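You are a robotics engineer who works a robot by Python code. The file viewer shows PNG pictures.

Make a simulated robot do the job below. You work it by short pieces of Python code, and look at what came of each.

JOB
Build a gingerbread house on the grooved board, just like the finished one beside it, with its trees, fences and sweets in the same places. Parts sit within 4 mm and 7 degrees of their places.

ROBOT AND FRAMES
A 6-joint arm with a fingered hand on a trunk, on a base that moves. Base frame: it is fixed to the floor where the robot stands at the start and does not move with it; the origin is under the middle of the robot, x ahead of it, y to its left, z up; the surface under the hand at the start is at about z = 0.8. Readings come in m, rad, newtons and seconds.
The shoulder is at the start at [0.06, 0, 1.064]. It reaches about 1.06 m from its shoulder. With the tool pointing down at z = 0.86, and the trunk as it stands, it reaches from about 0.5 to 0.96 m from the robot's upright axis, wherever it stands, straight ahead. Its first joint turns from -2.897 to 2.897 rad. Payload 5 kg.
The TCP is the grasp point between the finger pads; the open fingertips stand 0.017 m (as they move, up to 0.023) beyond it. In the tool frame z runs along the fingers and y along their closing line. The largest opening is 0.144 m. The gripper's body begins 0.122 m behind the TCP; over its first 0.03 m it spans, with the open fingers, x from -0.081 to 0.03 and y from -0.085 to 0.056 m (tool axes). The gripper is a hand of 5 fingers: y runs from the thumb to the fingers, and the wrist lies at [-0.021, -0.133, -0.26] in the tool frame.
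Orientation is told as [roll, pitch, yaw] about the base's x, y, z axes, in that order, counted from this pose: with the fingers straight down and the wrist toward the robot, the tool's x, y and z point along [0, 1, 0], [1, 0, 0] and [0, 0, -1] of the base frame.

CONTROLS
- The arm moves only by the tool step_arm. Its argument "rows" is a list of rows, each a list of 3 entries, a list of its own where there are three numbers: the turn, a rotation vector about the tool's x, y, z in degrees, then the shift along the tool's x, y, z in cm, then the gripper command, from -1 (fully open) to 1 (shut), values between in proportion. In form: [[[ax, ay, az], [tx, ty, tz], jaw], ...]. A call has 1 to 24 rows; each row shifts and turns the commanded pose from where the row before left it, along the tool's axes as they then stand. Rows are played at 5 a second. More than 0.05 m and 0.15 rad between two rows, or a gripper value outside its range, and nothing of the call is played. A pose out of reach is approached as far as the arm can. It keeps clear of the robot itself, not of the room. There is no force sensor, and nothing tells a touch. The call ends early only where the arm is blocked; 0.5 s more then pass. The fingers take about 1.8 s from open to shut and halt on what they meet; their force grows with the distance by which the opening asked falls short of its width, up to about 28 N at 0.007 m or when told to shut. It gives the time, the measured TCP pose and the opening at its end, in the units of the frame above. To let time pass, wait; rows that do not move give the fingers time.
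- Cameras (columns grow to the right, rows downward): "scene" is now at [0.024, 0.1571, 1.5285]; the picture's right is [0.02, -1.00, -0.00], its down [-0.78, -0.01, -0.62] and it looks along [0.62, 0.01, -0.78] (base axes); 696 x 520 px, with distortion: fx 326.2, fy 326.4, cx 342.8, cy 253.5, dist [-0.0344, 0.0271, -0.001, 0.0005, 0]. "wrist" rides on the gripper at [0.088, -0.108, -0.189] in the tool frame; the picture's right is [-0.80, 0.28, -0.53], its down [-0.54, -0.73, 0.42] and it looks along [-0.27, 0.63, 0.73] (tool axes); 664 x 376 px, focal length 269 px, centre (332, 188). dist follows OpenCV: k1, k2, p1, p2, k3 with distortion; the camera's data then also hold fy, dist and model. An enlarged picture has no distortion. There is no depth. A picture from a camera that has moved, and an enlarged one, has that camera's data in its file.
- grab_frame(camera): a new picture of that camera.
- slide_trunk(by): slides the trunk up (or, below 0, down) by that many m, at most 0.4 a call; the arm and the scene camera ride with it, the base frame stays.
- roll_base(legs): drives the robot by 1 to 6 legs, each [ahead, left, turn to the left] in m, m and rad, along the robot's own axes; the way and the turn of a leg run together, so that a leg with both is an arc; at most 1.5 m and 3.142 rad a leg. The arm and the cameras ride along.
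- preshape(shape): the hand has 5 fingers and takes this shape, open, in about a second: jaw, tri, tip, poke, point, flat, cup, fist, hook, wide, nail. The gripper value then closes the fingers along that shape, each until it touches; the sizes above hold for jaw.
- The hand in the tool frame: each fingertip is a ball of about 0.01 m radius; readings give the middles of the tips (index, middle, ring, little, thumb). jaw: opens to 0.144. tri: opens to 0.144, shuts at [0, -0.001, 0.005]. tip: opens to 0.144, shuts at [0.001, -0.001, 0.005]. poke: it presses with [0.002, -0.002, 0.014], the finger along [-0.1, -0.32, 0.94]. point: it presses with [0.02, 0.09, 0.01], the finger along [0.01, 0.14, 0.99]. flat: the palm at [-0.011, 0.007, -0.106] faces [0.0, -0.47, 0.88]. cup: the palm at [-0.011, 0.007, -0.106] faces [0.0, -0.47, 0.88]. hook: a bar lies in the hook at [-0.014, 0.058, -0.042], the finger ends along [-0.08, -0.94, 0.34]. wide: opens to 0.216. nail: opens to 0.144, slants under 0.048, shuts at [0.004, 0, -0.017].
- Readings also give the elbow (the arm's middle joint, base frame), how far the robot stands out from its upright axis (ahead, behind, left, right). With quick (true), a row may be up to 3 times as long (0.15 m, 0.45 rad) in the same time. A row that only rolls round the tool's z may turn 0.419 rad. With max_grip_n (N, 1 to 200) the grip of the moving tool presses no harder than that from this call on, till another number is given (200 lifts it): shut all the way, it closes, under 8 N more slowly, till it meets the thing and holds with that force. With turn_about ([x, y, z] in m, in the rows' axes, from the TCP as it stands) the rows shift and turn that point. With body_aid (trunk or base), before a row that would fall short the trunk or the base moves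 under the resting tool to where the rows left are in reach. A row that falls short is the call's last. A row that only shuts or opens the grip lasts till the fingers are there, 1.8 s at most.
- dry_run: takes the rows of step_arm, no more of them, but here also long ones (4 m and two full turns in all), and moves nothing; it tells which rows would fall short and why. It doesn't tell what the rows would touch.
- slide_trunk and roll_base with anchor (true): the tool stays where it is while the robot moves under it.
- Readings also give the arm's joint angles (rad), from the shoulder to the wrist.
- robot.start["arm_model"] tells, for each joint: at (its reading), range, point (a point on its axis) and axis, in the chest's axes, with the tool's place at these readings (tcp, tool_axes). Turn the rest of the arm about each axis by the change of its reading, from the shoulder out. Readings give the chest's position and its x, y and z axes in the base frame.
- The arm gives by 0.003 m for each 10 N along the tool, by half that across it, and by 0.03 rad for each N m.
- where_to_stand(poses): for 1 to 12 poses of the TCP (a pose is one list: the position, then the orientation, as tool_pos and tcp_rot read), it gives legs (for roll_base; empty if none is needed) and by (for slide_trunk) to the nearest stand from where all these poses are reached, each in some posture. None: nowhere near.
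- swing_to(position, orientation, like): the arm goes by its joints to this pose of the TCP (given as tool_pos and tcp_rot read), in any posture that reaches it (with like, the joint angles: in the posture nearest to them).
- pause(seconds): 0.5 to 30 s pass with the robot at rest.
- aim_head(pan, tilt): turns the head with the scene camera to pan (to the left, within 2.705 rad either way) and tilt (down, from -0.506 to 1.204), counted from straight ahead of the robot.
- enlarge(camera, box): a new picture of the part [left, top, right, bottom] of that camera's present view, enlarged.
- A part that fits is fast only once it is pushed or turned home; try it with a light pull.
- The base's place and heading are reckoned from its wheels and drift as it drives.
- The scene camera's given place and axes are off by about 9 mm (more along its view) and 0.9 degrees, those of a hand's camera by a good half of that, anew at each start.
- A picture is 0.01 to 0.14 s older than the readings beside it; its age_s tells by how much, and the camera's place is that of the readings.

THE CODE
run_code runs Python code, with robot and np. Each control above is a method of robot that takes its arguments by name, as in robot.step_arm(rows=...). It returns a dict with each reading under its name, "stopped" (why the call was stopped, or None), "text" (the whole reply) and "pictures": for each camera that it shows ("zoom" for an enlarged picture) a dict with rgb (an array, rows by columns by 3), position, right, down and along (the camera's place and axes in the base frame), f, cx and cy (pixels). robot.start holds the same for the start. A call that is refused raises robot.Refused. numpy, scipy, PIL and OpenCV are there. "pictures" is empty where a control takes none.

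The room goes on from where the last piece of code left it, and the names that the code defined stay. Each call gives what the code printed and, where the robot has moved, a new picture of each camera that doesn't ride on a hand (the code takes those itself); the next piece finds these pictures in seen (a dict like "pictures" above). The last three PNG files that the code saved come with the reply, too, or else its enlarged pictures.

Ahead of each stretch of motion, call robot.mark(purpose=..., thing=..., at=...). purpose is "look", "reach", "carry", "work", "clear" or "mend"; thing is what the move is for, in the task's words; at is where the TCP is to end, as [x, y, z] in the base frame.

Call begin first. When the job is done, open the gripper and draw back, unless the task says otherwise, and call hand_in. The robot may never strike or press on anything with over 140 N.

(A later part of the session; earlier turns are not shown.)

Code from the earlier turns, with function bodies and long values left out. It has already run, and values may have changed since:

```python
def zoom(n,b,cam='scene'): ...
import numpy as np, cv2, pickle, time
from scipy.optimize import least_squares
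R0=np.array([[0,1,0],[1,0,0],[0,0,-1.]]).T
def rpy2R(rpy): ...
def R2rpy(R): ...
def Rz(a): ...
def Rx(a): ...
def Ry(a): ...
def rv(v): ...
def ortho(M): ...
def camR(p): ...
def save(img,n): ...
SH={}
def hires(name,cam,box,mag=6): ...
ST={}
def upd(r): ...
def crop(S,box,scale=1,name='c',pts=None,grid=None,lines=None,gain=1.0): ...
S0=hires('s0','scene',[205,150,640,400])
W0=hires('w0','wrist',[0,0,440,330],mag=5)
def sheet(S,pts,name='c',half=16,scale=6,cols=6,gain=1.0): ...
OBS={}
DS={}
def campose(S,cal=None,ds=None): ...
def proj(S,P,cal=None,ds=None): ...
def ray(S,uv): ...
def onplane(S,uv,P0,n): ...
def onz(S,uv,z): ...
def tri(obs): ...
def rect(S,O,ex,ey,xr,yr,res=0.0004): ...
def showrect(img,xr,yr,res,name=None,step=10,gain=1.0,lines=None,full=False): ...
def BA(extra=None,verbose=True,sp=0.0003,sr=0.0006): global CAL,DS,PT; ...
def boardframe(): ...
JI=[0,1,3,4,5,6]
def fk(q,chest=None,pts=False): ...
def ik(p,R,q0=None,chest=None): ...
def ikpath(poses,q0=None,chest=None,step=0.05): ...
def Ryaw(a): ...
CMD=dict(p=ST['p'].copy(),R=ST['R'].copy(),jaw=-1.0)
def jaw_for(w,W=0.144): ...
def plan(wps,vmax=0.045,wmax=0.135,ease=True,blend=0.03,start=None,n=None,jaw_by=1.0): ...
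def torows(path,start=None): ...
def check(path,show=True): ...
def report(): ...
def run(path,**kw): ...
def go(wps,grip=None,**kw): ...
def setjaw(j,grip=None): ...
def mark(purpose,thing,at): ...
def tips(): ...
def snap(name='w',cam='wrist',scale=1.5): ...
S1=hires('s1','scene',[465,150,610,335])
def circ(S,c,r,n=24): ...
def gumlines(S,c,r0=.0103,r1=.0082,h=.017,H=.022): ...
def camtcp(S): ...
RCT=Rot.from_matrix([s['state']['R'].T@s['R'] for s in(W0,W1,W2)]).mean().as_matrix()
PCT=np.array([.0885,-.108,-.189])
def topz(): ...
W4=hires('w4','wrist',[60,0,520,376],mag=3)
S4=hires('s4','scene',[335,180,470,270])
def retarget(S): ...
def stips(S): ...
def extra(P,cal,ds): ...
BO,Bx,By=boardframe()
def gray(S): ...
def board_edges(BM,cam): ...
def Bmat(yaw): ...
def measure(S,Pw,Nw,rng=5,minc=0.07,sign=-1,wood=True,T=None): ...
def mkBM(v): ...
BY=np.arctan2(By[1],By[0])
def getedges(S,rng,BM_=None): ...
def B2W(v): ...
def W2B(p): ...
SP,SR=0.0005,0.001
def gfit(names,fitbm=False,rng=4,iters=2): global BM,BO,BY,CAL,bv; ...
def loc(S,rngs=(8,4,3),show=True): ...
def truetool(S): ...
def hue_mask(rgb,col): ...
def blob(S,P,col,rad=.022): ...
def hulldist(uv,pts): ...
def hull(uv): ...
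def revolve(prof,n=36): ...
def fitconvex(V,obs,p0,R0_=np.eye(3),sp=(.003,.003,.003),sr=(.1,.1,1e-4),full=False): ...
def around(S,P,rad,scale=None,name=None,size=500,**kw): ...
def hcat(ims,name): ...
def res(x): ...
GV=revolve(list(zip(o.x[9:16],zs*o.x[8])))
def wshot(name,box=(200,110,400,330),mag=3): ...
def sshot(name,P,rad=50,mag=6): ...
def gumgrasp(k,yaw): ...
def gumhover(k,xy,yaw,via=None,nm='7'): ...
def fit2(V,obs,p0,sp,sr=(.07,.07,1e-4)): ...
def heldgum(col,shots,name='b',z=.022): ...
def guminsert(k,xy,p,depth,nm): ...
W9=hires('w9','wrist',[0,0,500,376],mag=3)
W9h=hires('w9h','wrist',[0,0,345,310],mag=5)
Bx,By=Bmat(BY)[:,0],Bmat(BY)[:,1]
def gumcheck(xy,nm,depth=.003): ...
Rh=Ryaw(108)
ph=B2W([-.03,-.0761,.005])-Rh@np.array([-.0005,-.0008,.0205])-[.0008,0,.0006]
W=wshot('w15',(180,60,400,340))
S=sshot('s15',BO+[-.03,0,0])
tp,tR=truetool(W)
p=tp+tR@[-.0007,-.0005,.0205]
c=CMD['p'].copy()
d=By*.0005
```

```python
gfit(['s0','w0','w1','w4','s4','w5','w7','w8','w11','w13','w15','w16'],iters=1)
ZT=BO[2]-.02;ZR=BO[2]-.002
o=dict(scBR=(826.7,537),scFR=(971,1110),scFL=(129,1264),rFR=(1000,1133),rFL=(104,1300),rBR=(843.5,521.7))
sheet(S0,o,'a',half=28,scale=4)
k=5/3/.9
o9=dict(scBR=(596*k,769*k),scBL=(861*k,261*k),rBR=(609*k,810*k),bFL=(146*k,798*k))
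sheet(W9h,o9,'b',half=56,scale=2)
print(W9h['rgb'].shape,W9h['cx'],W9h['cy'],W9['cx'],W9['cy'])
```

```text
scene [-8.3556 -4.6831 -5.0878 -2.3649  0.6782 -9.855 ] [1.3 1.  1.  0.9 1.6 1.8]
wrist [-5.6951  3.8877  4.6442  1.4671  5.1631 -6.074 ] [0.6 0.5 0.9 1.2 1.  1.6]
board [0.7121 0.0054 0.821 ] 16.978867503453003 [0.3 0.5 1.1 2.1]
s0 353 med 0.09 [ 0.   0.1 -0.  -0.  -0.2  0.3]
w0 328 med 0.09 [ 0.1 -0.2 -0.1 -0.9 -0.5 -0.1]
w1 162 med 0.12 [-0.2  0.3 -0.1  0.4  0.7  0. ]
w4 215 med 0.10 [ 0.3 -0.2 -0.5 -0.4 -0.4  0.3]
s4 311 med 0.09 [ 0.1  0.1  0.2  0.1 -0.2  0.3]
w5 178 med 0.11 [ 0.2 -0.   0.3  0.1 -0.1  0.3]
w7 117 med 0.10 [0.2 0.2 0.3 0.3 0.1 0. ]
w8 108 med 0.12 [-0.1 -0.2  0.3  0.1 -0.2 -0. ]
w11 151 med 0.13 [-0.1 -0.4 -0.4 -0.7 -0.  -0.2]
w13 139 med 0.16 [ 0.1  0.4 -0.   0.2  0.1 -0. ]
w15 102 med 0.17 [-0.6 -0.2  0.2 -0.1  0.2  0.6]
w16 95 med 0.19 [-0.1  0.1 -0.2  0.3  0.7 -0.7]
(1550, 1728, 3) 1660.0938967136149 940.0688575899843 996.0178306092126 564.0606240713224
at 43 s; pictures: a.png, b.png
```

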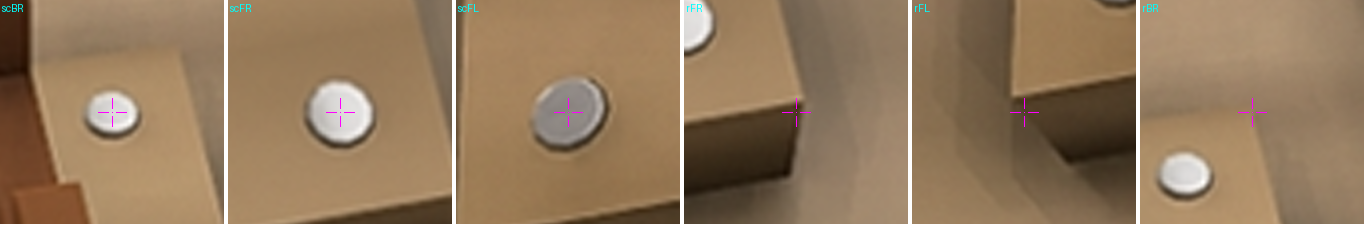

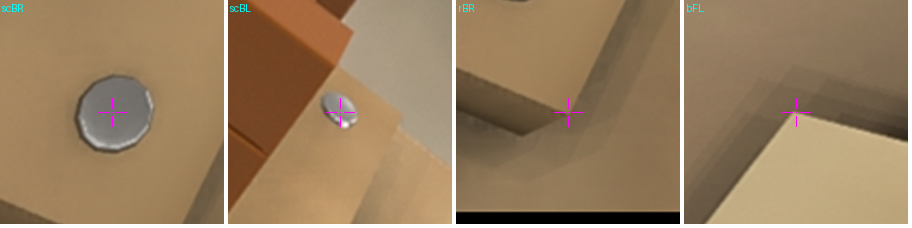

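```python
print(tri([(S0,OBS['s0']['scBR']),(W0,OBS['w0']['scBR']),(W4,OBS['w4']['scBR'])]),tri([(S0,OBS['s0']['rBR']),(W0,OBS['w0']['rBR']),(W4,OBS['w4']['rBR'])]),ZR)
sc={k:onz(S0,uv,ZR+.0008) for k,uv in dict(BR=(826.7,537),FR=(971,1110),FL=(129.2,1264)).items()}
sc['BL']=sc['BR']+sc['FL']-sc['FR']
a=sc['BR']-sc['FR'];b=sc['FR']-sc['FL'];print(np.linalg.norm(a),np.linalg.norm(b),np.degrees(np.arctan2(a[1],a[0])),np.degrees(np.arctan2(b[1],b[0]))+90)
RY=(np.arctan2(a[1],a[0])+np.arctan2(b[1],b[0])+np.pi/2)/2;RO=(sc['BR']+sc['FL'])/2;RO[2]=ZR;RB=Bmat(RY)
def R2W(v): return RO+np.asarray(v,float)@RB.T
def W2R(p): return (np.asarray(p,float)-RO)@RB
def locpts(S,prs,show=True):
    retarget(S);s=S['name'];P=np.array([p for p,_ in prs]);U=np.array([u for _,u in prs])
    o=least_squares(lambda x:np.r_[(proj(S,P,None,{s:x})-U).ravel()/1.0,x/np.array([SP]*3+[SR]*3)],np.zeros(6),x_scale=1e-3);DS[s]=o.x
    if show: print(s,o.fun[:-6].round(1),(o.x*1000).round(1))
pr=[(sc['BR'],np.add(o9['scBR'],(1.5,.5))),(sc['BL'],np.add(o9['scBL'],(-.3,-1.5))),(B2W([-.15,-.1151,0]),np.add(o9['bFL'],(-.7,0)))]
locpts(W9h,pr);DS['w9']=DS['w9h']
xr,yr=(-.175,.175),(-.165,.165);res=.0004
hcat([showrect(rect(s,RO,RB[:,0],RB[:,1],xr,yr,res),xr,yr,res,step=20,gain=1.3) for s in(S0,W9h)],'a')
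```

```text
(array([0.6432, 0.184 , 0.8198]), np.float64(0.00023560092785017154)) (array([0.6547, 0.1763, 0.819 ]), np.float64(0.0004094375828457031)) 0.8190288347227643
0.3003487883441745 0.31968654487744075 12.558892796785123 12.611103472757364
w9h [ 0.9  0.7  0.1  0.4 -0.5 -0.5] [ 0.5 -0.2  0.3 -0.4 -0.5 -0.8]
at 43 s; pictures: a.png
```

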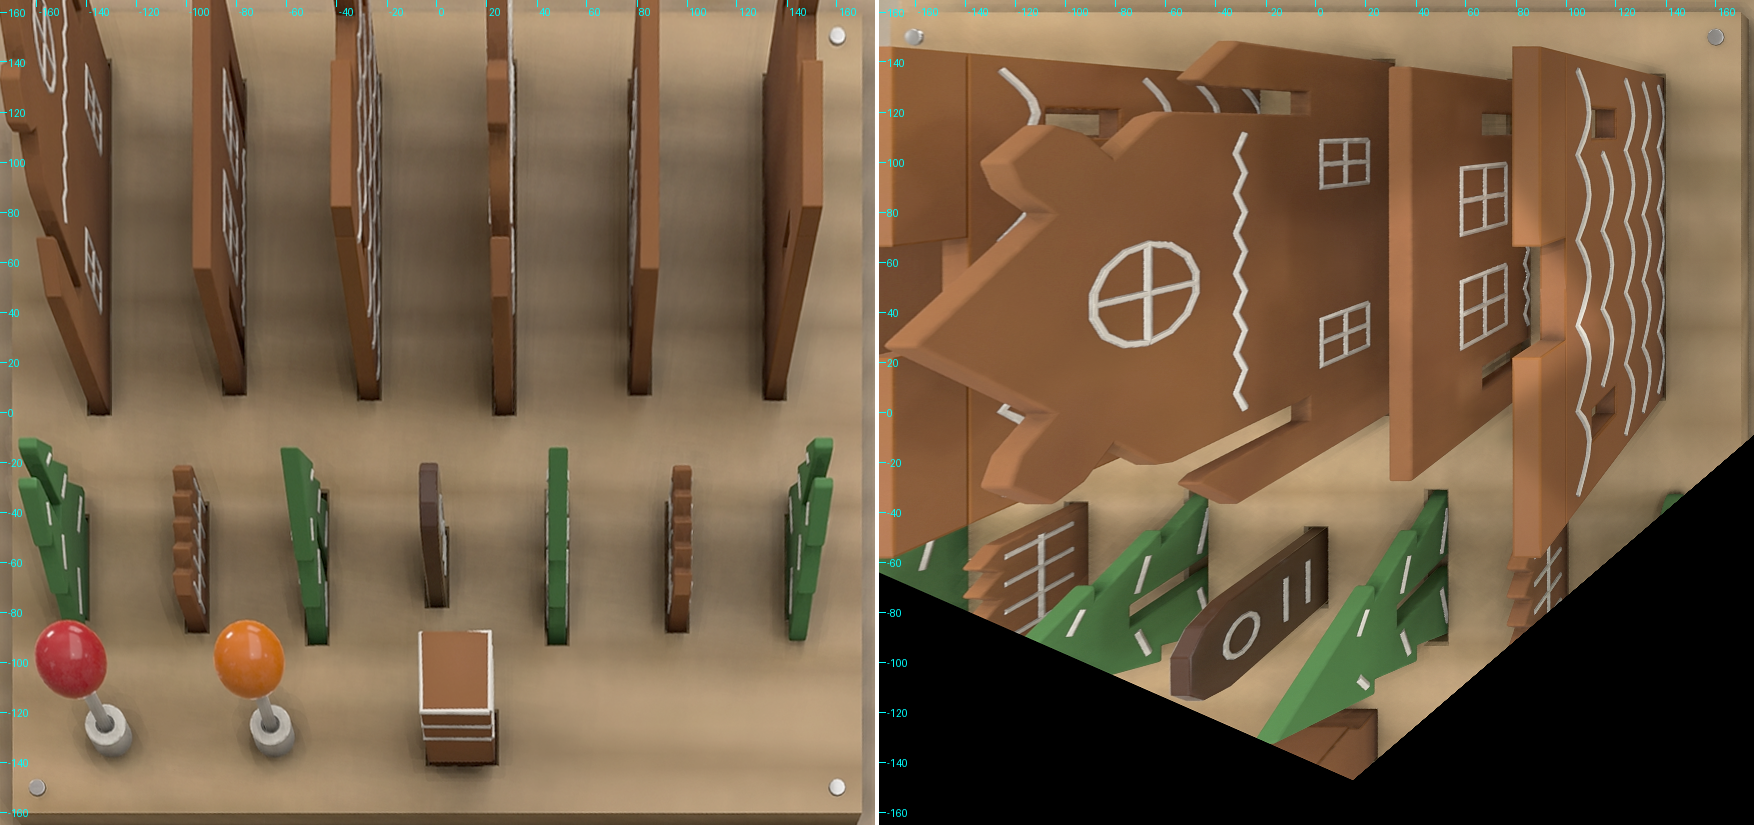

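```python
def face(S,xc,yc,xr,yr,res=.00025,t=.0035,step=10,**kw):
    return showrect(rect(S,R2W([xc+t,yc,0]),RB[:,1],[0,0,1],xr,yr,res),xr,yr,res,step=step,gain=1.3,full=True,**kw)
hcat([face(W9h,.027,.07,(-.08,.08),(-.005,.135),.0002),face(W9h,.135,.07,(-.08,.08),(-.005,.135),.0002)],'a')
hcat([face(W9h,.081,.07,(-.08,.08),(-.005,.085),.0002),face(W9h,.048,-.062,(-.04,.04),(-.005,.085),.0002),face(W9h,0,-.062,(-.025,.025),(-.005,.085),.0002),face(W9h,-.096,-.062,(-.03,.03),(-.005,.085),.0002)],'b')
```

```text
at 43 s; pictures: a.png, b.png
```

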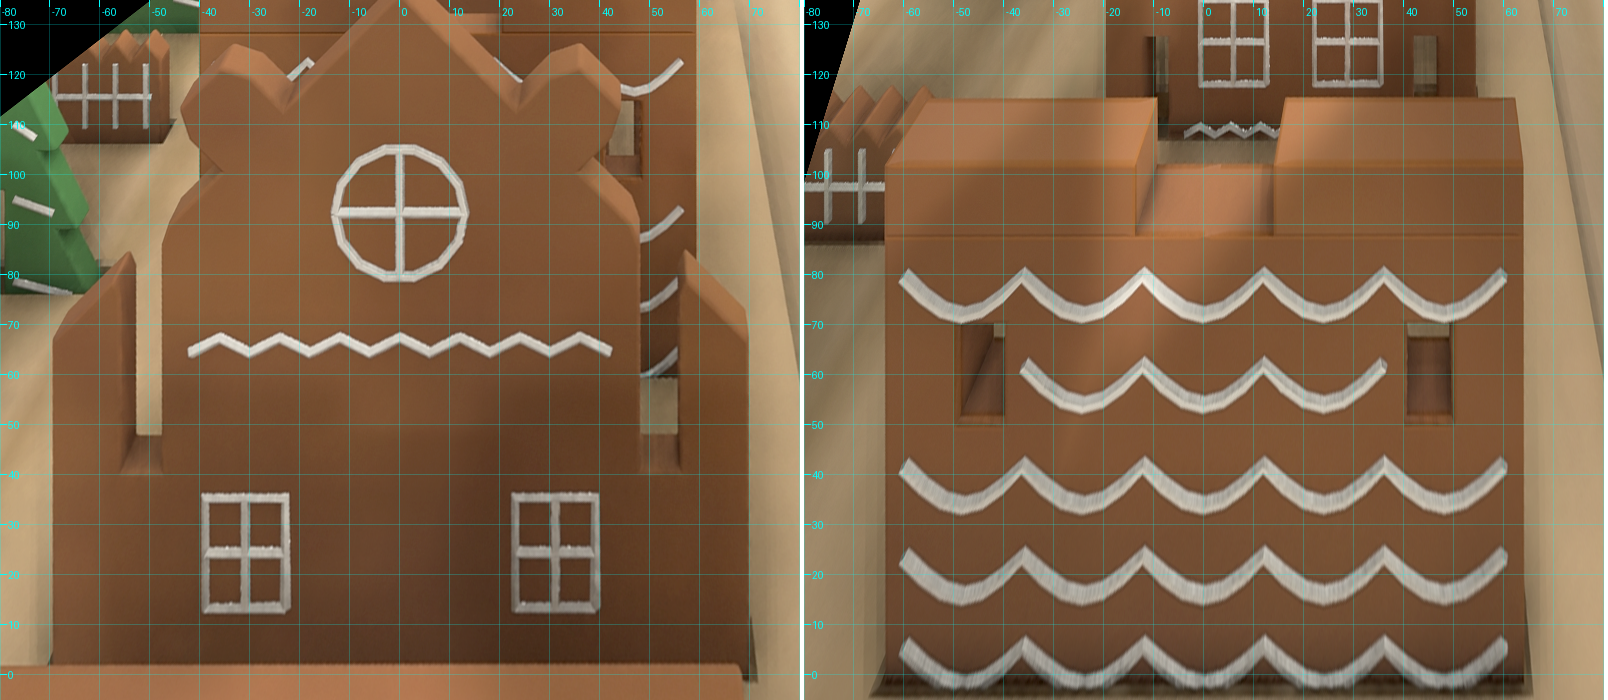

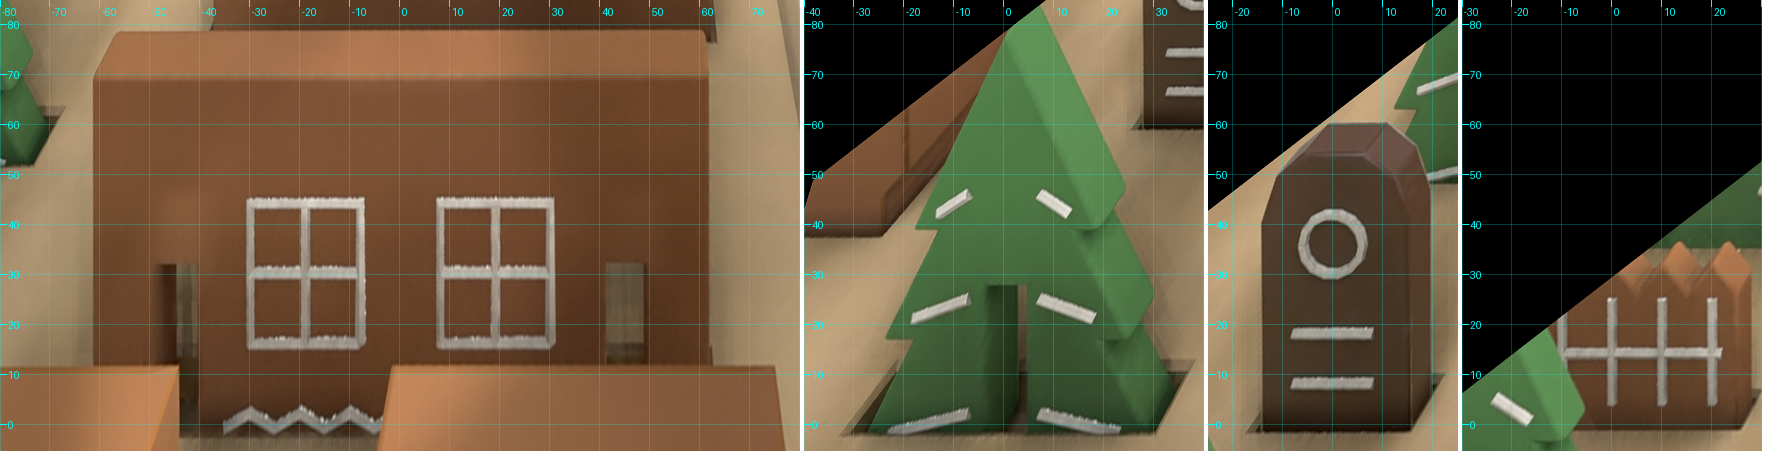

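```python
W=SH['w16']
def wbox(P,half=(55,31)):
    S=dict(cam='wrist',name='_',pos=ST['p']+ST['R']@PCT,R=ST['R']@RCT,f=268.8,cx=332,cy=188);u,v=proj(S,P);return [u-half[0],v-half[1],u+half[0],v+half[1]]
print(W2B(campose(W)[0]),wbox(B2W([.07,-.104,0])))
G=hires('w16g','wrist',wbox(B2W([.07,-.104,0]),(55,55)),mag=6);retarget(G);DS['w16g']=DS['w16']
xr,yr=(.035,.105),(-.118,-.09)
showrect(rect(G,BO,Bmat(BY)[:,0],Bmat(BY)[:,1],xr,yr,.00006),xr,yr,.00006,'a',step=2,gain=1.8)
```

```text
[ 0.0803 -0.1632  0.1985] [np.float64(185.9986211563405), np.float64(332.98231543740144), np.float64(295.9986211563405), np.float64(394.98231543740144)]
w16g cam-tool [ 1.2  0.7 -0.6] fk-tool [0.8 1.1 2.6] [0.04 0.22 0.02] [ 0.05 -0.15  0.07]
at 43 s; pictures: a.png
```

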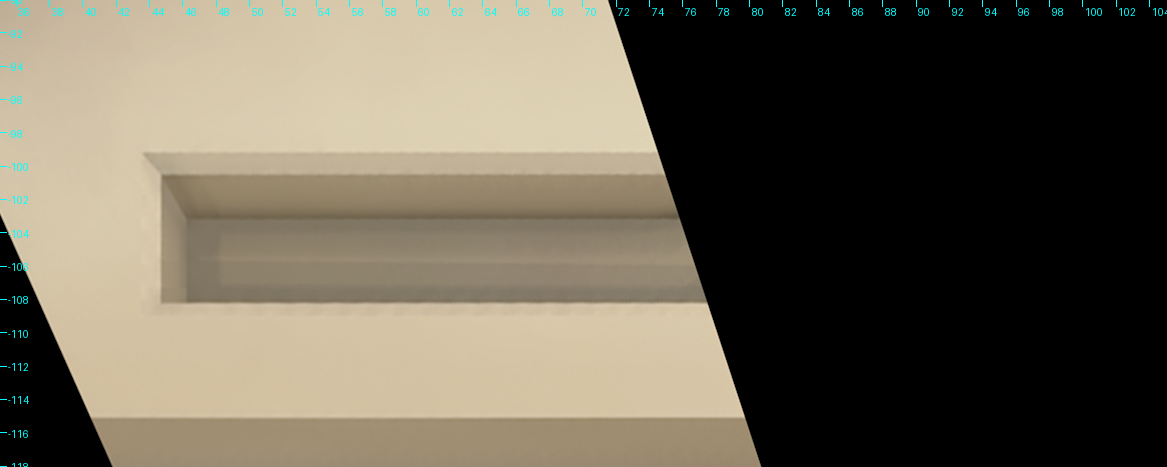

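```python
SHd=hires('s16h','scene',[355,150,471,260]);loc(SHd)
def handlines(S,tp,tR):
    L=[]
    for x in(0.012,-0.04,-0.065):
        pass
    return L
tp,tR=truetool(SH['w16'])
im1=crop(SHd,[0,0,*SHd['rgb'].shape[1::-1]],1.2,None,gain=1.8,grid=50,lines=[circ(SHd,tp+tR@np.array(c),.01) for c in ST['fingertips']])
tp4,tR4=truetool(SH['w4'])
im2=crop(S4,[300,0,818,450],1.5,None,gain=1.8,grid=50,lines=[circ(S4,tp4+tR4@np.array(c),.01) for c in S4['state']['fingertips']])
hcat([im1,im2],'a')
```

```text
loc s16h 194 med 0.14 [ 0.   0.   0.1  0.  -0.2  0.3]
at 43 s; pictures: a.png
```

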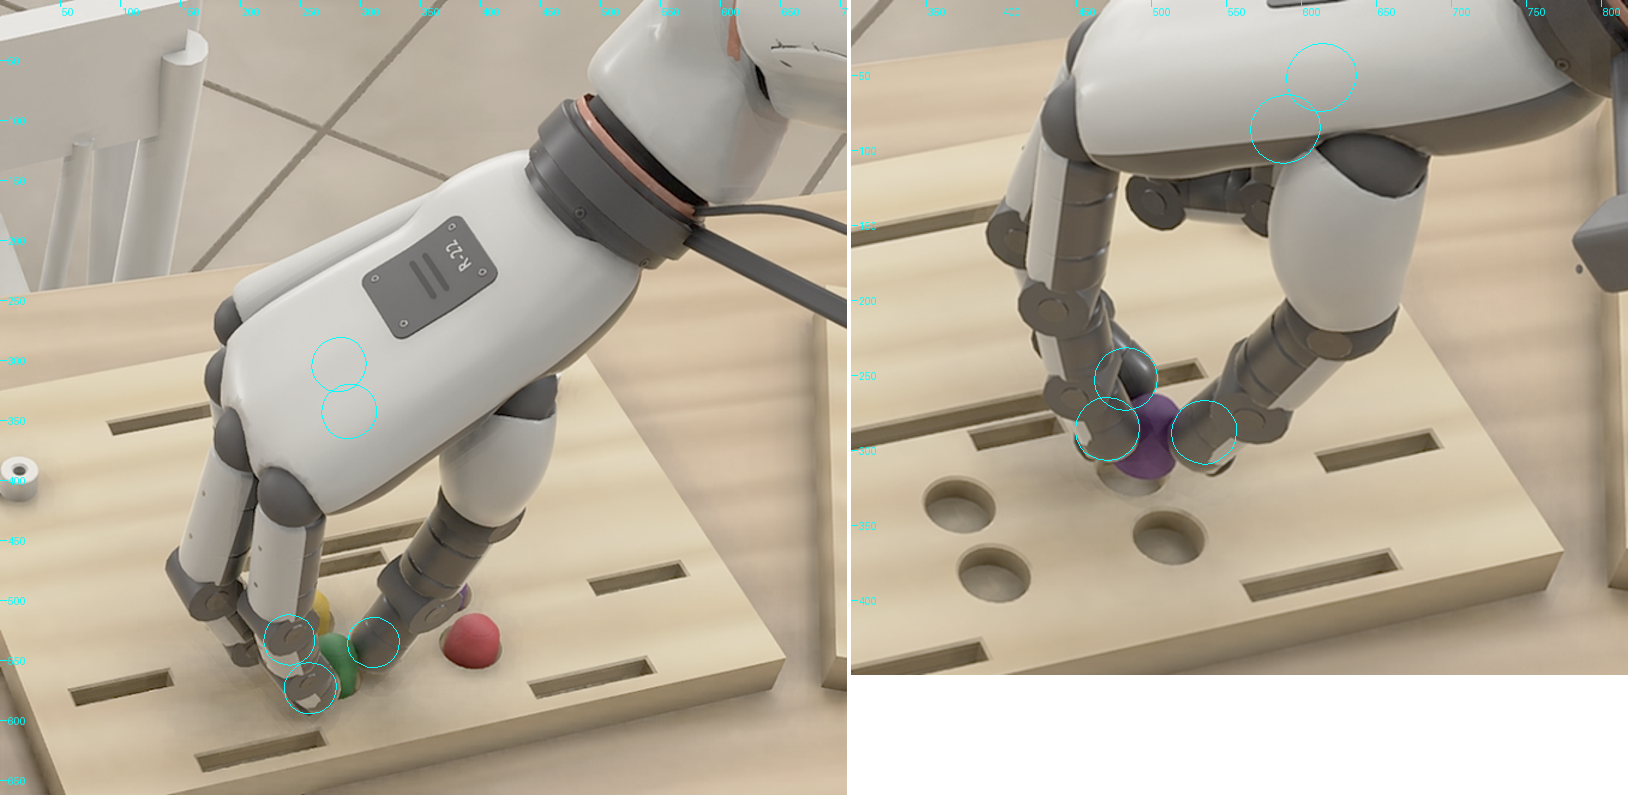

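```python
def toolray(S,uv,tp,tR):
    p,d=ray(S,uv);return (p-tp)@tR,d@tR
J={'iPIP':((289,635),(1051,308)),'iDIP':((312,686),(1072,399)),'mPIP':((217,604),(1013,236)),'tIP':((425,612),(1253,420)),'tMCP':((515,527),(1329,344)),'iMCP':((285,497),(1065,118))}
f2=lambda b:((b[0]-851)/1.5+300,b[1]/1.5)
for k,(a,b) in J.items():
    rs=[toolray(SHd,np.array(a)/1.2,tp,tR),toolray(S4,f2(b),tp4,tR4)]
    A=sum(np.eye(3)-np.outer(d,d) for p,d in rs);bb=sum((np.eye(3)-np.outer(d,d))@p for p,d in rs);X=np.linalg.solve(A,bb)
    print(k,(X*1000).round(0),np.linalg.norm(np.cross(X-rs[0][0],rs[0][1])).round(4))
for k,b in dict(rPIP=(1153,203),rDIP=(1262,207)).items():
    p,d=toolray(S4,f2(b),tp4,tR4)
    for x in(-.025,-.03): print(k,((p+d*(x-p[0])/d[0])*1000).round(0))
```

```text
iPIP [ 23.  36. -45.] 0.0004
iDIP [ 25.  23. -14.] 0.0006
mPIP [  5.  58. -50.] 0.0003
tIP [  9. -30. -20.] 0.0004
tMCP [ 25. -47. -78.] 0.0011
iMCP [  18.   45. -114.] 0.0005
rPIP [-25.  25. -56.]
rPIP [-30.  26. -51.]
rDIP [-25.  -8. -70.]
rDIP [-30.  -6. -66.]
at 43 s; pictures: none, as the robot has not moved
```

```python
DS['s1']=np.zeros(6)
mBL=onz(S0,OBS['s0']['mBL'],BO[2]);mFL=onz(S0,OBS['s0']['mFL'],BO[2]);d=mBL-mFL;MY=np.arctan2(d[1],d[0]);MB=Bmat(MY);MO=(mBL+mFL)/2+.15*MB[:,0];print(MO,np.degrees(MY),np.linalg.norm(d))
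def mface(S,o,ex,xr,yr,res=.0002): return showrect(rect(S,MO+MB@np.array(o),ex,[0,0,1],xr,yr,res),xr,yr,res,gain=1.5,full=True)
hcat([mface(W0,[-.112,-.063,0],MB[:,0],(-.04,.04),(-.005,.09)),mface(S1,[-.112,-.063,0],MB[:,0],(-.04,.04),(-.005,.09)),mface(S1,[.109,-.06,0],-MB[:,1],(-.04,.04),(-.005,.09)),mface(S1,[-.07,-.107,0],MB[:,0],(-.035,.035),(-.005,.09))],'a')
hcat([mface(S1,[0,-.013,0],MB[:,0],(-.1,.1),(-.005,.19),.00025),mface(S1,[0,-.029,0],MB[:,0],(-.1,.1),(-.005,.19),.00025)],'b')
```

```text
[ 0.7318 -0.361   0.821 ] -10.889445411183411 0.23042471193910058
at 43 s; pictures: a.png, b.png
```

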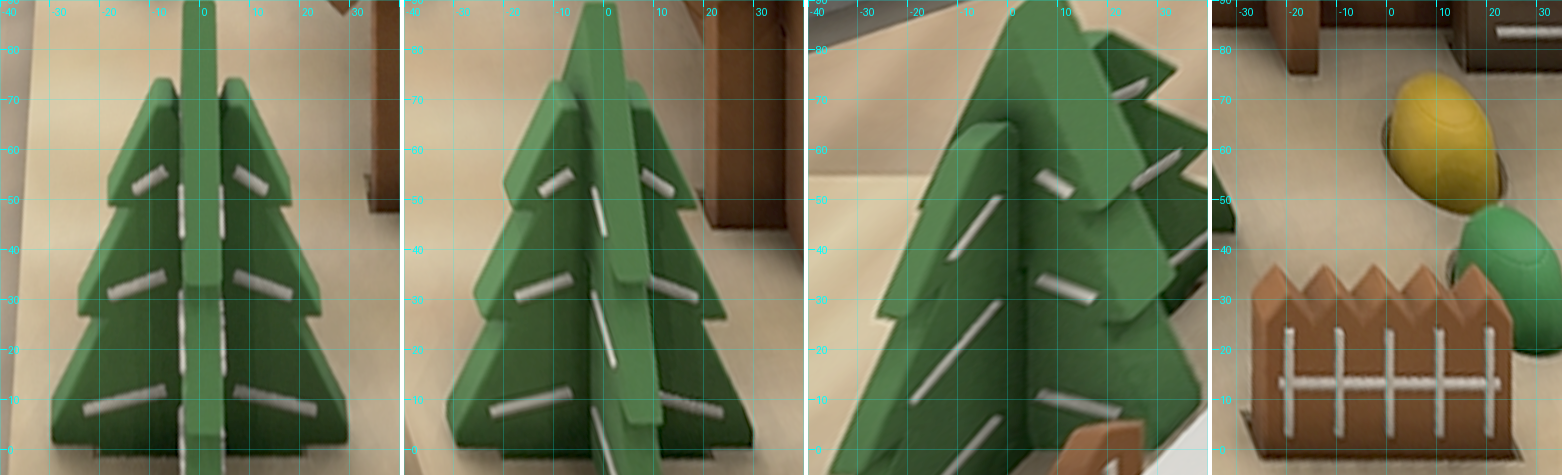

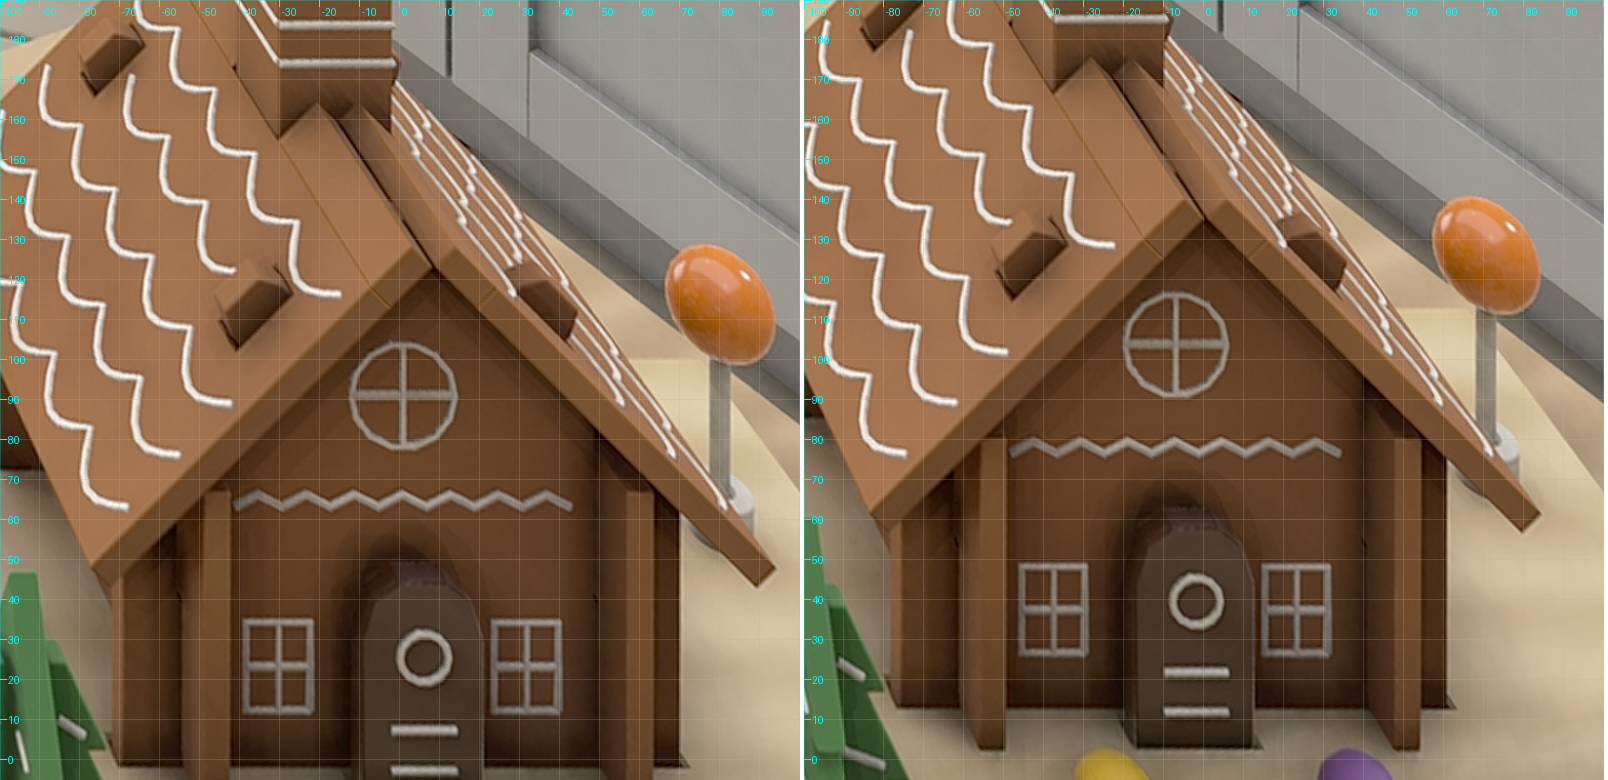

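```python
lib10=r'''
def sym(h): return np.array(list(h)+[(-x,z) for x,z in reversed(h) if x!=0],float)/1000
SHAPE=dict(
 treeL=sym([(0,-10),(19.7,-10),(19.7,.5),(29.7,.5),(29.7,1.5),(19,27),(24,27),(14,49),(18.3,49),(8,69),(4,69),(4,37),(0,37)]),
 treeU=sym([(0,38),(4,38),(4,0),(29.7,0),(29.7,1),(19,26.5),(24,26.5),(14,48.5),(18.3,48.5),(0,86)]),
 fence=sym([(0,-10),(24.7,-10),(24.7,26),(20,31),(15,26),(10,31),(5,26),(0,31)]),
 door=sym([(0,-10),(14.7,-10),(14.7,39),(11.5,48),(5,53),(0,53)]),
 gable=sym([(0,-10),(69.7,-10),(69.7,67),(56,80),(56,39),(48,39),(48,88),(36,100),(44,112),(34,122),(22,113),(0,135)]),
 side=sym([(0,0),(41,0),(41,41),(49,41),(49,0),(62,0),(62,78),(0,78)]),
 roof=sym([(0,0),(64,0),(64,111),(14,111),(14,97),(0,97)]),
 chim=sym([(0,0),(14,0),(14,55),(0,55)]))
PARTS={}
def addpart(n,kind,o,M,t=.003): PARTS[n]=dict(kind=kind,o=np.array(o,float),M=np.array(M),t=t)
def polysd(poly,q):
    a=poly;b=np.roll(poly,-1,0);e=b-a;w=q[:,None,:]-a[None]
    t=np.clip((w*e).sum(2)/np.maximum((e*e).sum(1),1e-14),0,1);d=np.linalg.norm(w-t[...,None]*e,axis=2).min(1)
    c=((a[:,1]>q[:,None,1])!=(b[:,1]>q[:,None,1]))&(q[:,None,0]<a[:,0]+(q[:,None,1]-a[:,1])*e[:,0]/np.where(e[:,1]==0,1e-12,e[:,1]))
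    return np.where(c.sum(1)%2==1,-d,d)
def partsd(P,X):
    q=(X-P['o'])@P['M']
    if P['kind']=='ball': return np.linalg.norm(q,axis=1)-P['t']
    if P['kind']=='box':
        d=np.abs(q)-P['t'];return np.linalg.norm(np.maximum(d,0),axis=1)+np.minimum(d.max(1),0)
    d=np.stack([polysd(SHAPE[P['kind']],q[:,[0,2]]),np.abs(q[:,1])-P['t']],1)
    return np.linalg.norm(np.maximum(d,0),axis=1)+np.minimum(d.max(1),0)
def hand(w,shape='tri'):
    h=w*500+10;k=h-14;C=[]
    def chain(n,pts):
        for (a,ra),(b,rb) in zip(pts,pts[1:]):
            a,b=np.array(a,float),np.array(b,float)
            for s in np.linspace(0,1,int(np.linalg.norm(b-a)/6)+2): C.append((n,*(a+(b-a)*s),ra+(rb-ra)*s))
    chain('index',[((12,h,6),10),((12,23+.9*k,-15),12),((12,37+.7*k,-44),13),((12,45,-110),14)])
    if shape=='tri': chain('middle',[((-12,h,6),10),((-11,31+.85*k,-19),12),((-9,57+.55*k,-50),13),((-12,48,-115),14)])
    else: chain('middle',[((-12,-10,-80),10),((-12,-6,-66),12),((-12,27,-53),13),((-12,48,-115),14)])
    chain('thumb',[((0,-h-1,4),11),((0,-31-.9*k,-20),13),((10,-45-.4*k,-72),15),((8,-42-.1*k,-100),24),((0,-35,-130),24)])
    chain('ring',[((-35,-10,-85),10),((-37,-6,-66),12),((-38,26,-54),13),((-36,46,-113),14)])
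    chain('little',[((-52,-10,-92),10),((-56,-7,-72),12),((-62,24,-60),13),((-62,42,-115),16)])
    for x in(8,-20,-50): chain('palm',[((x,35,-120),20),((x*.6,-55,-180),26)])
    chain('wrist',[((-21,-70,-180),42),((-21,-133,-260),55)])
    chain('camera',[((88,-108,-189),25),((20,-100,-210),12)])
    return [c[0] for c in C],np.array([c[1:4] for c in C])/1000,np.array([c[4] for c in C])/1000
def clear(p,R,w,skip=(),n=3,shape='tri',held=None):
    nm,X,r=hand(w,shape);X=p+X@R.T;out=[]
    if held is not None:
        X=np.vstack([X,p+held@R.T]);r=np.r_[r,np.zeros(len(held))];nm=nm+['HELD']*len(held)
    for k,P in PARTS.items():
        if k in skip: continue
        d=partsd(P,X)-r;i=d.argmin();out.append((round(d[i]*1000,1),k,nm[i]))
    return [(float(a),b,c) for a,b,c in sorted(out)[:n]]
RPT0=Bmat(0).T@R0
def graspR(a=0,b=4): return Rx(b)@Ry(-a)@RPT0
def grasp(o,M,c,Rpt,mid=(0,0,.005)):
    """tool pose that puts the middle of the tips at c (part axes)"""
    R=M@Rpt;return np.array(o)+M@np.array(c,float)-R@np.array(mid),R
'''
open('lib10.py','w').write(lib10); exec(lib10)
MR=Bmat(RY+np.pi/2)   # parts in the rack, thumb side to the right
BB=Bmat(BY)
for n,kind,x,y,z in [('g1','gable',-135,70,0),('s2','side',-81,70,-10),('r3','roof',-27,70,-10),('g4','gable',27,70,0),('s5','side',81,70,-10),('r6','roof',135,70,-10),
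  ('tl1','treeL',-144,-62,0),('f2','fence',-96,-62,0),('tu3','treeU',-48,-62,-10),('door','door',0,-62,0),('tu5','treeU',48,-62,-10),('f6','fence',96,-62,0),('tl7','treeL',144,-62,0)]:
    addpart(n,kind,R2W(np.array([x,y,z])/1000),MR)
addpart('chim','chim',R2W([.010,-.130,-.010]),RB,.013)
addpart('lolR','ball',R2W([-.130,-.130,.062]),RB,.013);addpart('lolO','ball',R2W([-.065,-.130,.062]),RB,.013)
addpart('rack','box',RO-[0,0,.009],RB,np.array([.17,.16,.009]));addpart('board','box',BO-[0,0,.01],BB,np.array([.15,.115,.01]))
addpart('table','box',[.6,0,ZT-.02],RB,np.array([.7,.4,.02]))
addpart('model','box',MO+MB@[0,.035,.09],MB,np.array([.085,.066,.09]))
for s in(-1,1):
    addpart('mtree%d'%s,'box',MO+MB@[s*.112,-.06,.043],MB,np.array([.03,.03,.043]));addpart('mlol%d'%s,'ball',MO+MB@[s*.12,.055,.063],MB,.013)
    addpart('sock%d'%s,'box',B2W([s*.12,.055,.006]),BB,np.array([.008,.008,.006]))
    for y in(-.046,-.076): addpart('gum%d%d'%(s,y*1000),'ball',B2W([s*.03,y,.007]),BB,.0105)
def test(n,c,Rpt,w=.022,o=None,M=None,q0=None,shape='tri',mid=(0,0,.005)):
    P=PARTS[n];p,R=grasp(P['o'] if o is None else o,P['M'] if M is None else M,c,Rpt,mid)
    Q,E=ikpath([(p+[0,0,.1],R),(p,R)],q0=q0,step=.1)
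    print(n,'q',Q[-1].round(2),'e %.3f'%E.max(),clear(p,R,w,skip=[n],shape=shape))
for a in(0,10,15):
    print(a)
    test('tl7',[0,0,.03],graspR(a));test('tl7',[0,0,.03],graspR(a),o=B2W([-.112,-.06,0]),M=BB);test('tl7',[0,0,.03],graspR(a),o=B2W([.112,-.06,0]),M=BB)
    test('tl1',[0,0,.03],graspR(a));test('tu5',[0,0,.052],graspR(a));test('tu3',[0,0,.052],graspR(a))
    test('tu5',[0,0,.052],graspR(a),o=B2W([-.112,-.06,0]),M=Bmat(BY+np.pi/2));test('tu5',[0,0,.052],graspR(a),o=B2W([.112,-.06,0]),M=Bmat(BY+np.pi/2))
```

```text
0
tl7 q [-0.02  0.27  0.    2.17  0.49  1.23 -2.68] e 0.000 [(-5.5, 'r6', 'little'), (10.1, 'f6', 'middle'), (18.5, 'rack', 'thumb')]
tl7 q [-0.07  0.26  0.    2.18  1.57  0.17 -1.83] e 0.000 [(18.5, 'board', 'thumb'), (38.5, 'table', 'thumb'), (53.7, 'gum-1-46', 'middle')]
tl7 q [ 0.36  0.48  0.    1.85  1.    0.53 -1.75] e 0.000 [(18.5, 'board', 'thumb'), (25.7, 'mtree-1', 'little'), (38.5, 'table', 'thumb')]
tl1 q [-0.67  0.36  0.    2.05  0.89  0.84 -2.2 ] e 0.000 [(5.5, 'f2', 'thumb'), (16.5, 'g1', 'little'), (18.5, 'rack', 'thumb')]
tu5 q [-0.25  0.23  0.    2.2   0.64  1.11 -2.5 ] e 0.000 [(5.9, 'door', 'middle'), (12.8, 'g4', 'little'), (13.3, 'f6', 'thumb')]
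tu3 q [-0.47  0.26  0.    2.15  0.77  0.97 -2.34] e 0.000 [(-1.0, 'door', 'thumb'), (9.8, 'r3', 'little'), (16.6, 'f2', 'middle')]
tu5 q [ 0.07  0.7   0.    1.42  0.18  1.64 -2.69] e 0.000 [(35.4, 'r6', 'middle'), (40.5, 'board', 'thumb'), (54.3, 'gum-1-46', 'thumb')]
tu5 q [ 0.36  1.07  0.    0.77 -0.2   2.17 -3.  ] e 0.016 [(32.1, 'mtree-1', 'thumb'), (40.5, 'board', 'thumb'), (51.0, 'model', 'wrist')]
10
tl7 q [ 0.    0.18  0.    2.31  0.67  1.11 -2.86] e 0.000 [(7.1, 'r6', 'little'), (11.1, 'f6', 'middle'), (18.4, 'rack', 'index')]
tl7 q [-0.18  0.25  0.    2.21 -2.22  0.09  1.99] e 0.000 [(18.4, 'board', 'index'), (38.4, 'table', 'index'), (54.3, 'gum-1-46', 'middle')]
tl7 q [ 0.29  0.42  0.    1.95  1.2   0.3  -1.89] e 0.000 [(18.4, 'board', 'index'), (38.4, 'table', 'index'), (40.6, 'mtree-1', 'little')]
tl1 q [-0.72  0.27  0.    2.18  1.14  0.64 -2.4 ] e 0.000 [(5.5, 'f2', 'thumb'), (18.4, 'rack', 'index'), (30.7, 'g1', 'little')]
tu5 q [-0.25  0.13  0.    2.34  0.83  0.96 -2.68] e 0.000 [(6.1, 'door', 'middle'), (13.3, 'f6', 'thumb'), (25.7, 'g4', 'little')]
tu3 q [-0.5   0.16  0.    2.29  0.99  0.8  -2.52] e 0.000 [(-1.2, 'door', 'thumb'), (15.7, 'f2', 'index'), (24.1, 'r3', 'little')]
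tu5 q [ 0.1   0.59  0.    1.61  0.35  1.46 -2.82] e 0.000 [(36.3, 'r6', 'middle'), (40.4, 'board', 'index'), (54.4, 'gum-1-46', 'thumb')]
tu5 q [ 0.39  0.91  0.    1.05  0.02  1.88 -3.  ] e 0.015 [(27.4, 'mtree-1', 'thumb'), (40.4, 'board', 'index'), (44.4, 'model', 'wrist')]
15
tl7 q [ 0.02  0.13  0.    2.38  0.77  1.06 -2.97] e 0.000 [(10.8, 'f6', 'index'), (14.4, 'r6', 'little'), (17.4, 'rack', 'index')]
tl7 q [-0.23  0.25  0.    2.21 -1.98  0.21  1.68] e 0.000 [(17.4, 'board', 'index'), (37.4, 'table', 'index'), (54.1, 'r6', 'thumb')]
tl7 q [ 0.25  0.4   0.    1.99  1.46  0.19 -2.11] e 0.000 [(17.4, 'board', 'index'), (37.4, 'table', 'index'), (48.0, 'mtree-1', 'little')]
tl1 q [-0.75  0.23  0.    2.24  1.33  0.56 -2.56] e 0.000 [(5.6, 'f2', 'thumb'), (17.4, 'rack', 'index'), (30.7, 'lolO', 'thumb')]
tu5 q [-0.26  0.08  0.    2.41  0.95  0.9  -2.8 ] e 0.000 [(6.3, 'door', 'middle'), (13.2, 'f6', 'thumb'), (29.1, 'chim', 'index')]
tu3 q [-0.52  0.12  0.    2.36  1.14  0.72 -2.65] e 0.000 [(-1.3, 'door', 'thumb'), (15.2, 'f2', 'index'), (26.1, 'lolO', 'index')]
tu5 q [ 0.12  0.54  0.    1.69  0.44  1.38 -2.9 ] e 0.000 [(36.6, 'r6', 'middle'), (39.4, 'board', 'index'), (54.2, 'gum-1-76', 'thumb')]
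tu5 q [ 0.39  0.85  0.    1.15  0.11  1.76 -3.  ] e 0.025 [(24.7, 'mtree-1', 'thumb'), (39.4, 'board', 'index'), (44.4, 'model', 'wrist')]
at 43 s; pictures: none, as the robot has not moved
```

```python
def test(n,c,Rpt,w=.018,o=None,M=None,q0=None,shape='tri',mid=(0,0,.005),skip=(),ch=(1.064,.96)):
    P=PARTS[n];p,R=grasp(P['o'] if o is None else o,P['M'] if M is None else M,c,Rpt,mid)
    s=''
    yaw=np.degrees(R2rpy(R)[2]);q0=[0,.4,0,1.8,.5,1,-2.] if yaw>5 else [-.5,.4,0,1.8,-1,1.2,1.6]
    for z in ch:
        q,e=ik(p,R,q0,chest=[0,0,z]);s+=' %s e%.3f'%(q[JI].round(2),e)
    print(n,s,clear(p,R,w,skip=[n,*skip],shape=shape))
    return p,R
F=Rz(180)
test('tl7',[0,0,.03],graspR(10));test('tl7',[0,0,.03],graspR(10),o=B2W([-.112,-.06,0]),M=BB);test('tl7',[0,0,.03],graspR(10),o=B2W([.112,-.06,0]),M=BB)
test('tl1',[0,0,.03],graspR(0),o=B2W([-.112,-.06,0]),M=BB)
test('tu3',[0,0,.053],F@graspR(0));test('tu3',[0,0,.053],F@graspR(0),o=B2W([.112,-.06,0]),M=Bmat(BY+np.pi/2))
test('tu3',[0,0,.055],graspR(-3,0),w=.014);test('tu3',[0,0,.055],graspR(-3,0),o=B2W([.112,-.06,0]),M=Bmat(BY+np.pi/2))
keep={k:dict(v) for k,v in PARTS.items()}
for n,x,y in(('tl7',.112,0),('tl1',-.112,0),('tu5',-.112,90),('tu3',.112,90)): PARTS[n].update(o=B2W([x,-.06,0]),M=Bmat(BY+np.radians(y)))
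for a in(0,10):
    print('a',a)
    for n in('f6','f2'): test(n,[0,0,.019],graspR(a))
    for x in(-.07,.07): test('f6',[0,0,.019],graspR(a),o=B2W([x,-.104,0]),M=BB)
    test('door',[0,0,.036],graspR(a));test('door',[0,0,.036],graspR(a),o=B2W([0,-.021,0]),M=BB)
for n in('f6','f2','door'): PARTS[n]['o']=np.array([0,0,0.])
for n in('g1','g4'):
    test(n,[0,0,.11],graspR(0))
for y in(-.01,.08): test('g1',[0,0,.11],graspR(0),o=B2W([0,y,0]),M=BB)
PARTS['g1'].update(o=B2W([0,-.01,0]),M=BB);PARTS['g4'].update(o=B2W([0,.08,0]),M=BB)
for n in('s2','s5'):
    for G in(np.eye(3),F): test(n,[0,0,.068],G@graspR(0))
for x in(-.052,.052):
    for G in(np.eye(3),F): test('s2',[0,0,.068],G@graspR(0),o=B2W([x,.035,0]),M=Bmat(BY+np.pi/2))
PARTS.update(keep)
```

```text
tl7  [ 0.    0.18  2.31  0.67  1.11 -2.86] e0.000 [ 0.   -0.03  2.24  0.47  1.32 -2.67] e0.000 [(7.1, 'r6', 'little'), (12.6, 'f6', 'middle'), (18.3, 'rack', 'index')]
tl7  [-0.18  0.25  2.2   1.   -0.09 -1.15] e0.000 [-0.18  0.06  2.13 -0.34  0.27  0.01] e0.000 [(18.3, 'board', 'index'), (38.3, 'table', 'index'), (54.1, 'gum-1-46', 'middle')]
tl7  [ 0.29  0.42  1.94  1.2   0.3  -1.88] e0.000 [ 0.29  0.26  1.88  0.58  0.45 -1.31] e0.000 [(18.3, 'board', 'index'), (38.3, 'table', 'index'), (40.6, 'mtree-1', 'little')]
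tl1  [-0.07  0.27  2.18  1.56  0.17 -1.81] e0.000 [-0.07  0.08  2.11  0.44  0.34 -0.77] e0.000 [(18.6, 'board', 'thumb'), (38.6, 'table', 'thumb'), (53.5, 'gum-1-46', 'middle')]
tu3  [-1.05  0.54  1.72 -1.01  1.77  2.04] e0.000 [-1.05  0.4   1.64 -1.14  2.03  1.81] e0.000 [(7.7, 'door', 'middle'), (15.5, 'f2', 'thumb'), (31.5, 'lolO', 'little')]
tu3  [-0.03  0.54  1.69 -1.2   1.09  1.58] e0.000 [-0.03  0.41  1.61 -1.16  1.26  1.34] e0.000 [(29.2, 'mtree-1', 'middle'), (41.6, 'board', 'thumb'), (56.5, 'gum1-46', 'thumb')]
tu3  [-0.5   0.28  2.09  0.64  0.99 -2.18] e0.000 [-0.5   0.12  2.    0.44  1.2  -2.01] e0.000 [(6.3, 'door', 'thumb'), (10.5, 'r3', 'little'), (19.9, 'f2', 'middle')]
tu3  [ 0.33  1.08  0.72 -0.28  2.2  -2.96] e0.000 [ 0.32  0.98  0.65 -0.4   2.41 -3.  ] e0.011 [(39.2, 'mtree-1', 'thumb'), (43.4, 'board', 'middle'), (57.8, 'gum1-46', 'middle')]
a 0
f6  [-0.14  0.29  2.19  0.6   1.14 -2.62] e0.000 [-0.14  0.09  2.13  0.42  1.36 -2.46] e0.000 [(6.3, 's5', 'little'), (7.6, 'rack', 'thumb'), (14.5, 'r6', 'little')]
f2  [-0.58  0.34  2.11  0.88  0.88 -2.32] e0.000 [-0.58  0.15  2.05  0.64  1.04 -2.08] e0.000 [(7.6, 'rack', 'thumb'), (8.5, 'g1', 'little'), (16.4, 's2', 'little')]
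f6  [ 0.06  0.23  2.27  1.68  0.27 -2.09] e0.000 [ 0.06  0.02  2.21  0.69  0.38 -1.13] e0.000 [(4.0, 'tl1', 'index'), (9.3, 'board', 'index'), (11.4, 'gum-1-76', 'middle')]
f6  [ 0.35  0.37  2.06  1.21  0.48 -1.95] e0.000 [ 0.35  0.19  2.    0.74  0.61 -1.5 ] e0.000 [(1.6, 'tl7', 'middle'), (4.2, 'tu3', 'ring'), (9.3, 'board', 'index')]
door  [-0.36  0.25  2.18  0.72  1.03 -2.44] e0.000 [-0.36  0.07  2.11  0.51  1.22 -2.24] e0.000 [(-5.3, 'r3', 'little'), (22.1, 'g4', 'little'), (24.6, 'rack', 'thumb')]
door  [ 0.13  0.41  1.93  1.07  0.35 -1.56] e0.000 [ 0.13  0.26  1.86  0.55  0.52 -1.1 ] e0.000 [(20.2, 'gum-1-46', 'thumb'), (20.2, 'gum1-46', 'thumb'), (24.6, 'board', 'thumb')]
a 10
f6  [-0.12  0.19  2.34  0.8   1.01 -2.81] e0.000 [-0.12 -0.03  2.27  0.56  1.21 -2.58] e0.000 [(7.3, 'rack', 'index'), (21.0, 's5', 'little'), (23.0, 'r6', 'little')]
f2  [-0.62  0.25  2.24  1.14  0.7  -2.53] e0.000 [-0.62  0.04  2.18  0.78  0.83 -2.16] e0.000 [(7.3, 'rack', 'index'), (20.9, 'g1', 'little'), (22.1, 'lolR', 'index')]
f6  [-0.06  0.2   2.31 -0.17 -0.12 -0.06] e0.000 [-0.06 -0.02  2.25  0.06  0.21 -0.45] e0.000 [(-1.2, 'tl1', 'index'), (3.4, 'tu5', 'index'), (7.3, 'board', 'index')]
f6  [ 0.26  0.31  2.14  1.59  0.27 -2.25] e0.000 [ 0.26  0.12  2.08  0.7   0.38 -1.39] e0.000 [(6.6, 'tl7', 'middle'), (7.3, 'board', 'index'), (10.2, 'tu3', 'ring')]
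door  [-0.38  0.15  2.32  0.93  0.87 -2.62] e0.000 [-0.38 -0.05  2.24  0.65  1.04 -2.33] e0.000 [(9.1, 'r3', 'little'), (24.3, 'rack', 'index'), (33.8, 'lolO', 'index')]
door  [ 0.04  0.38  1.99  1.1   0.11 -1.51] e0.000 [ 0.04  0.21  1.92  0.23  0.34 -0.74] e0.000 [(20.1, 'gum-1-46', 'thumb'), (20.4, 'gum1-46', 'thumb'), (24.3, 'board', 'index')]
g1  [-0.56  0.52  1.57  0.54  1.14 -2.01] e0.000 [-0.56  0.42  1.44  0.38  1.33 -1.89] e0.000 [(40.9, 's2', 'thumb'), (63.1, 'r3', 'thumb'), (98.6, 'rack', 'thumb')]
g4  [-0.28  0.43  1.7   0.44  1.32 -2.29] e0.000 [-0.28  0.33  1.58  0.31  1.52 -2.2 ] e0.000 [(22.1, 'r3', 'middle'), (40.9, 's5', 'thumb'), (63.1, 'r6', 'thumb')]
g1  [ 0.12  0.32  1.86  0.65  0.46 -1.16] e0.000 [ 0.12  0.21  1.73  0.33  0.68 -0.93] e0.000 [(86.6, 'gum-1-46', 'thumb'), (86.6, 'gum1-46', 'thumb'), (94.9, 'gum-1-76', 'thumb')]
g1  [ 0.06  0.53  1.54  0.43  0.52 -0.92] e0.000 [ 0.06  0.44  1.41  0.2   0.75 -0.79] e0.000 [(98.6, 'board', 'thumb'), (118.6, 'table', 'thumb'), (129.0, 'gum-1-46', 'thumb')]
s2  [-0.47  0.54  1.67  0.6   1.11 -2.17] e0.000 [-0.47  0.42  1.58  0.44  1.28 -2.04] e0.000 [(-2.0, 'r3', 'thumb'), (46.6, 'rack', 'thumb'), (64.6, 'table', 'thumb')]
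s2  [-0.94  0.83  1.18 -1.18  2.01  1.73] e0.000 [-0.94  0.74  1.07 -1.36  2.27  1.47] e0.000 [(-5.9, 'r3', 'middle'), (46.6, 'rack', 'thumb'), (64.6, 'table', 'thumb')]
s5  [-0.18  0.5   1.74  0.46  1.3  -2.43] e0.000 [-0.18  0.37  1.65  0.33  1.5  -2.34] e0.000 [(-2.0, 'r6', 'thumb'), (39.0, 'r3', 'middle'), (46.6, 'rack', 'thumb')]
s5  [-0.73  0.58  1.62 -1.12  1.66  1.83] e0.000 [-0.73  0.45  1.53 -1.22  1.9   1.61] e0.000 [(-5.9, 'r6', 'middle'), (45.1, 'r3', 'thumb'), (46.6, 'rack', 'thumb')]
s2  [ 0.1   1.08  0.72 -0.02  2.03 -2.69] e0.000 [ 0.1   1.08  0.47 -0.19  2.35 -2.73] e0.000 [(6.6, 'g4', 'ring'), (17.7, 'g1', 'thumb'), (56.6, 'board', 'thumb')]
s2  [-0.32  0.71  1.36 -1.19  1.44  1.52] e0.000 [-0.32  0.61  1.25 -1.22  1.63  1.3 ] e0.000 [(-4.3, 'g1', 'ring'), (17.0, 'g4', 'index'), (56.6, 'board', 'thumb')]
s2  [ 0.22  1.35  0.21 -0.26  2.4  -2.89] e0.016 [ 0.23  1.22  0.21 -0.35  2.56 -2.93] e0.029 [(-4.3, 'g4', 'ring'), (17.0, 'g1', 'index'), (56.6, 'board', 'thumb')]
s2  [-0.16  0.73  1.33 -1.18  1.33  1.44] e0.000 [-0.16  0.63  1.23 -1.19  1.51  1.22] e0.000 [(6.6, 'g1', 'ring'), (17.7, 'g4', 'thumb'), (56.6, 'board', 'thumb')]
at 43 s; pictures: none, as the robot has not moved
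```

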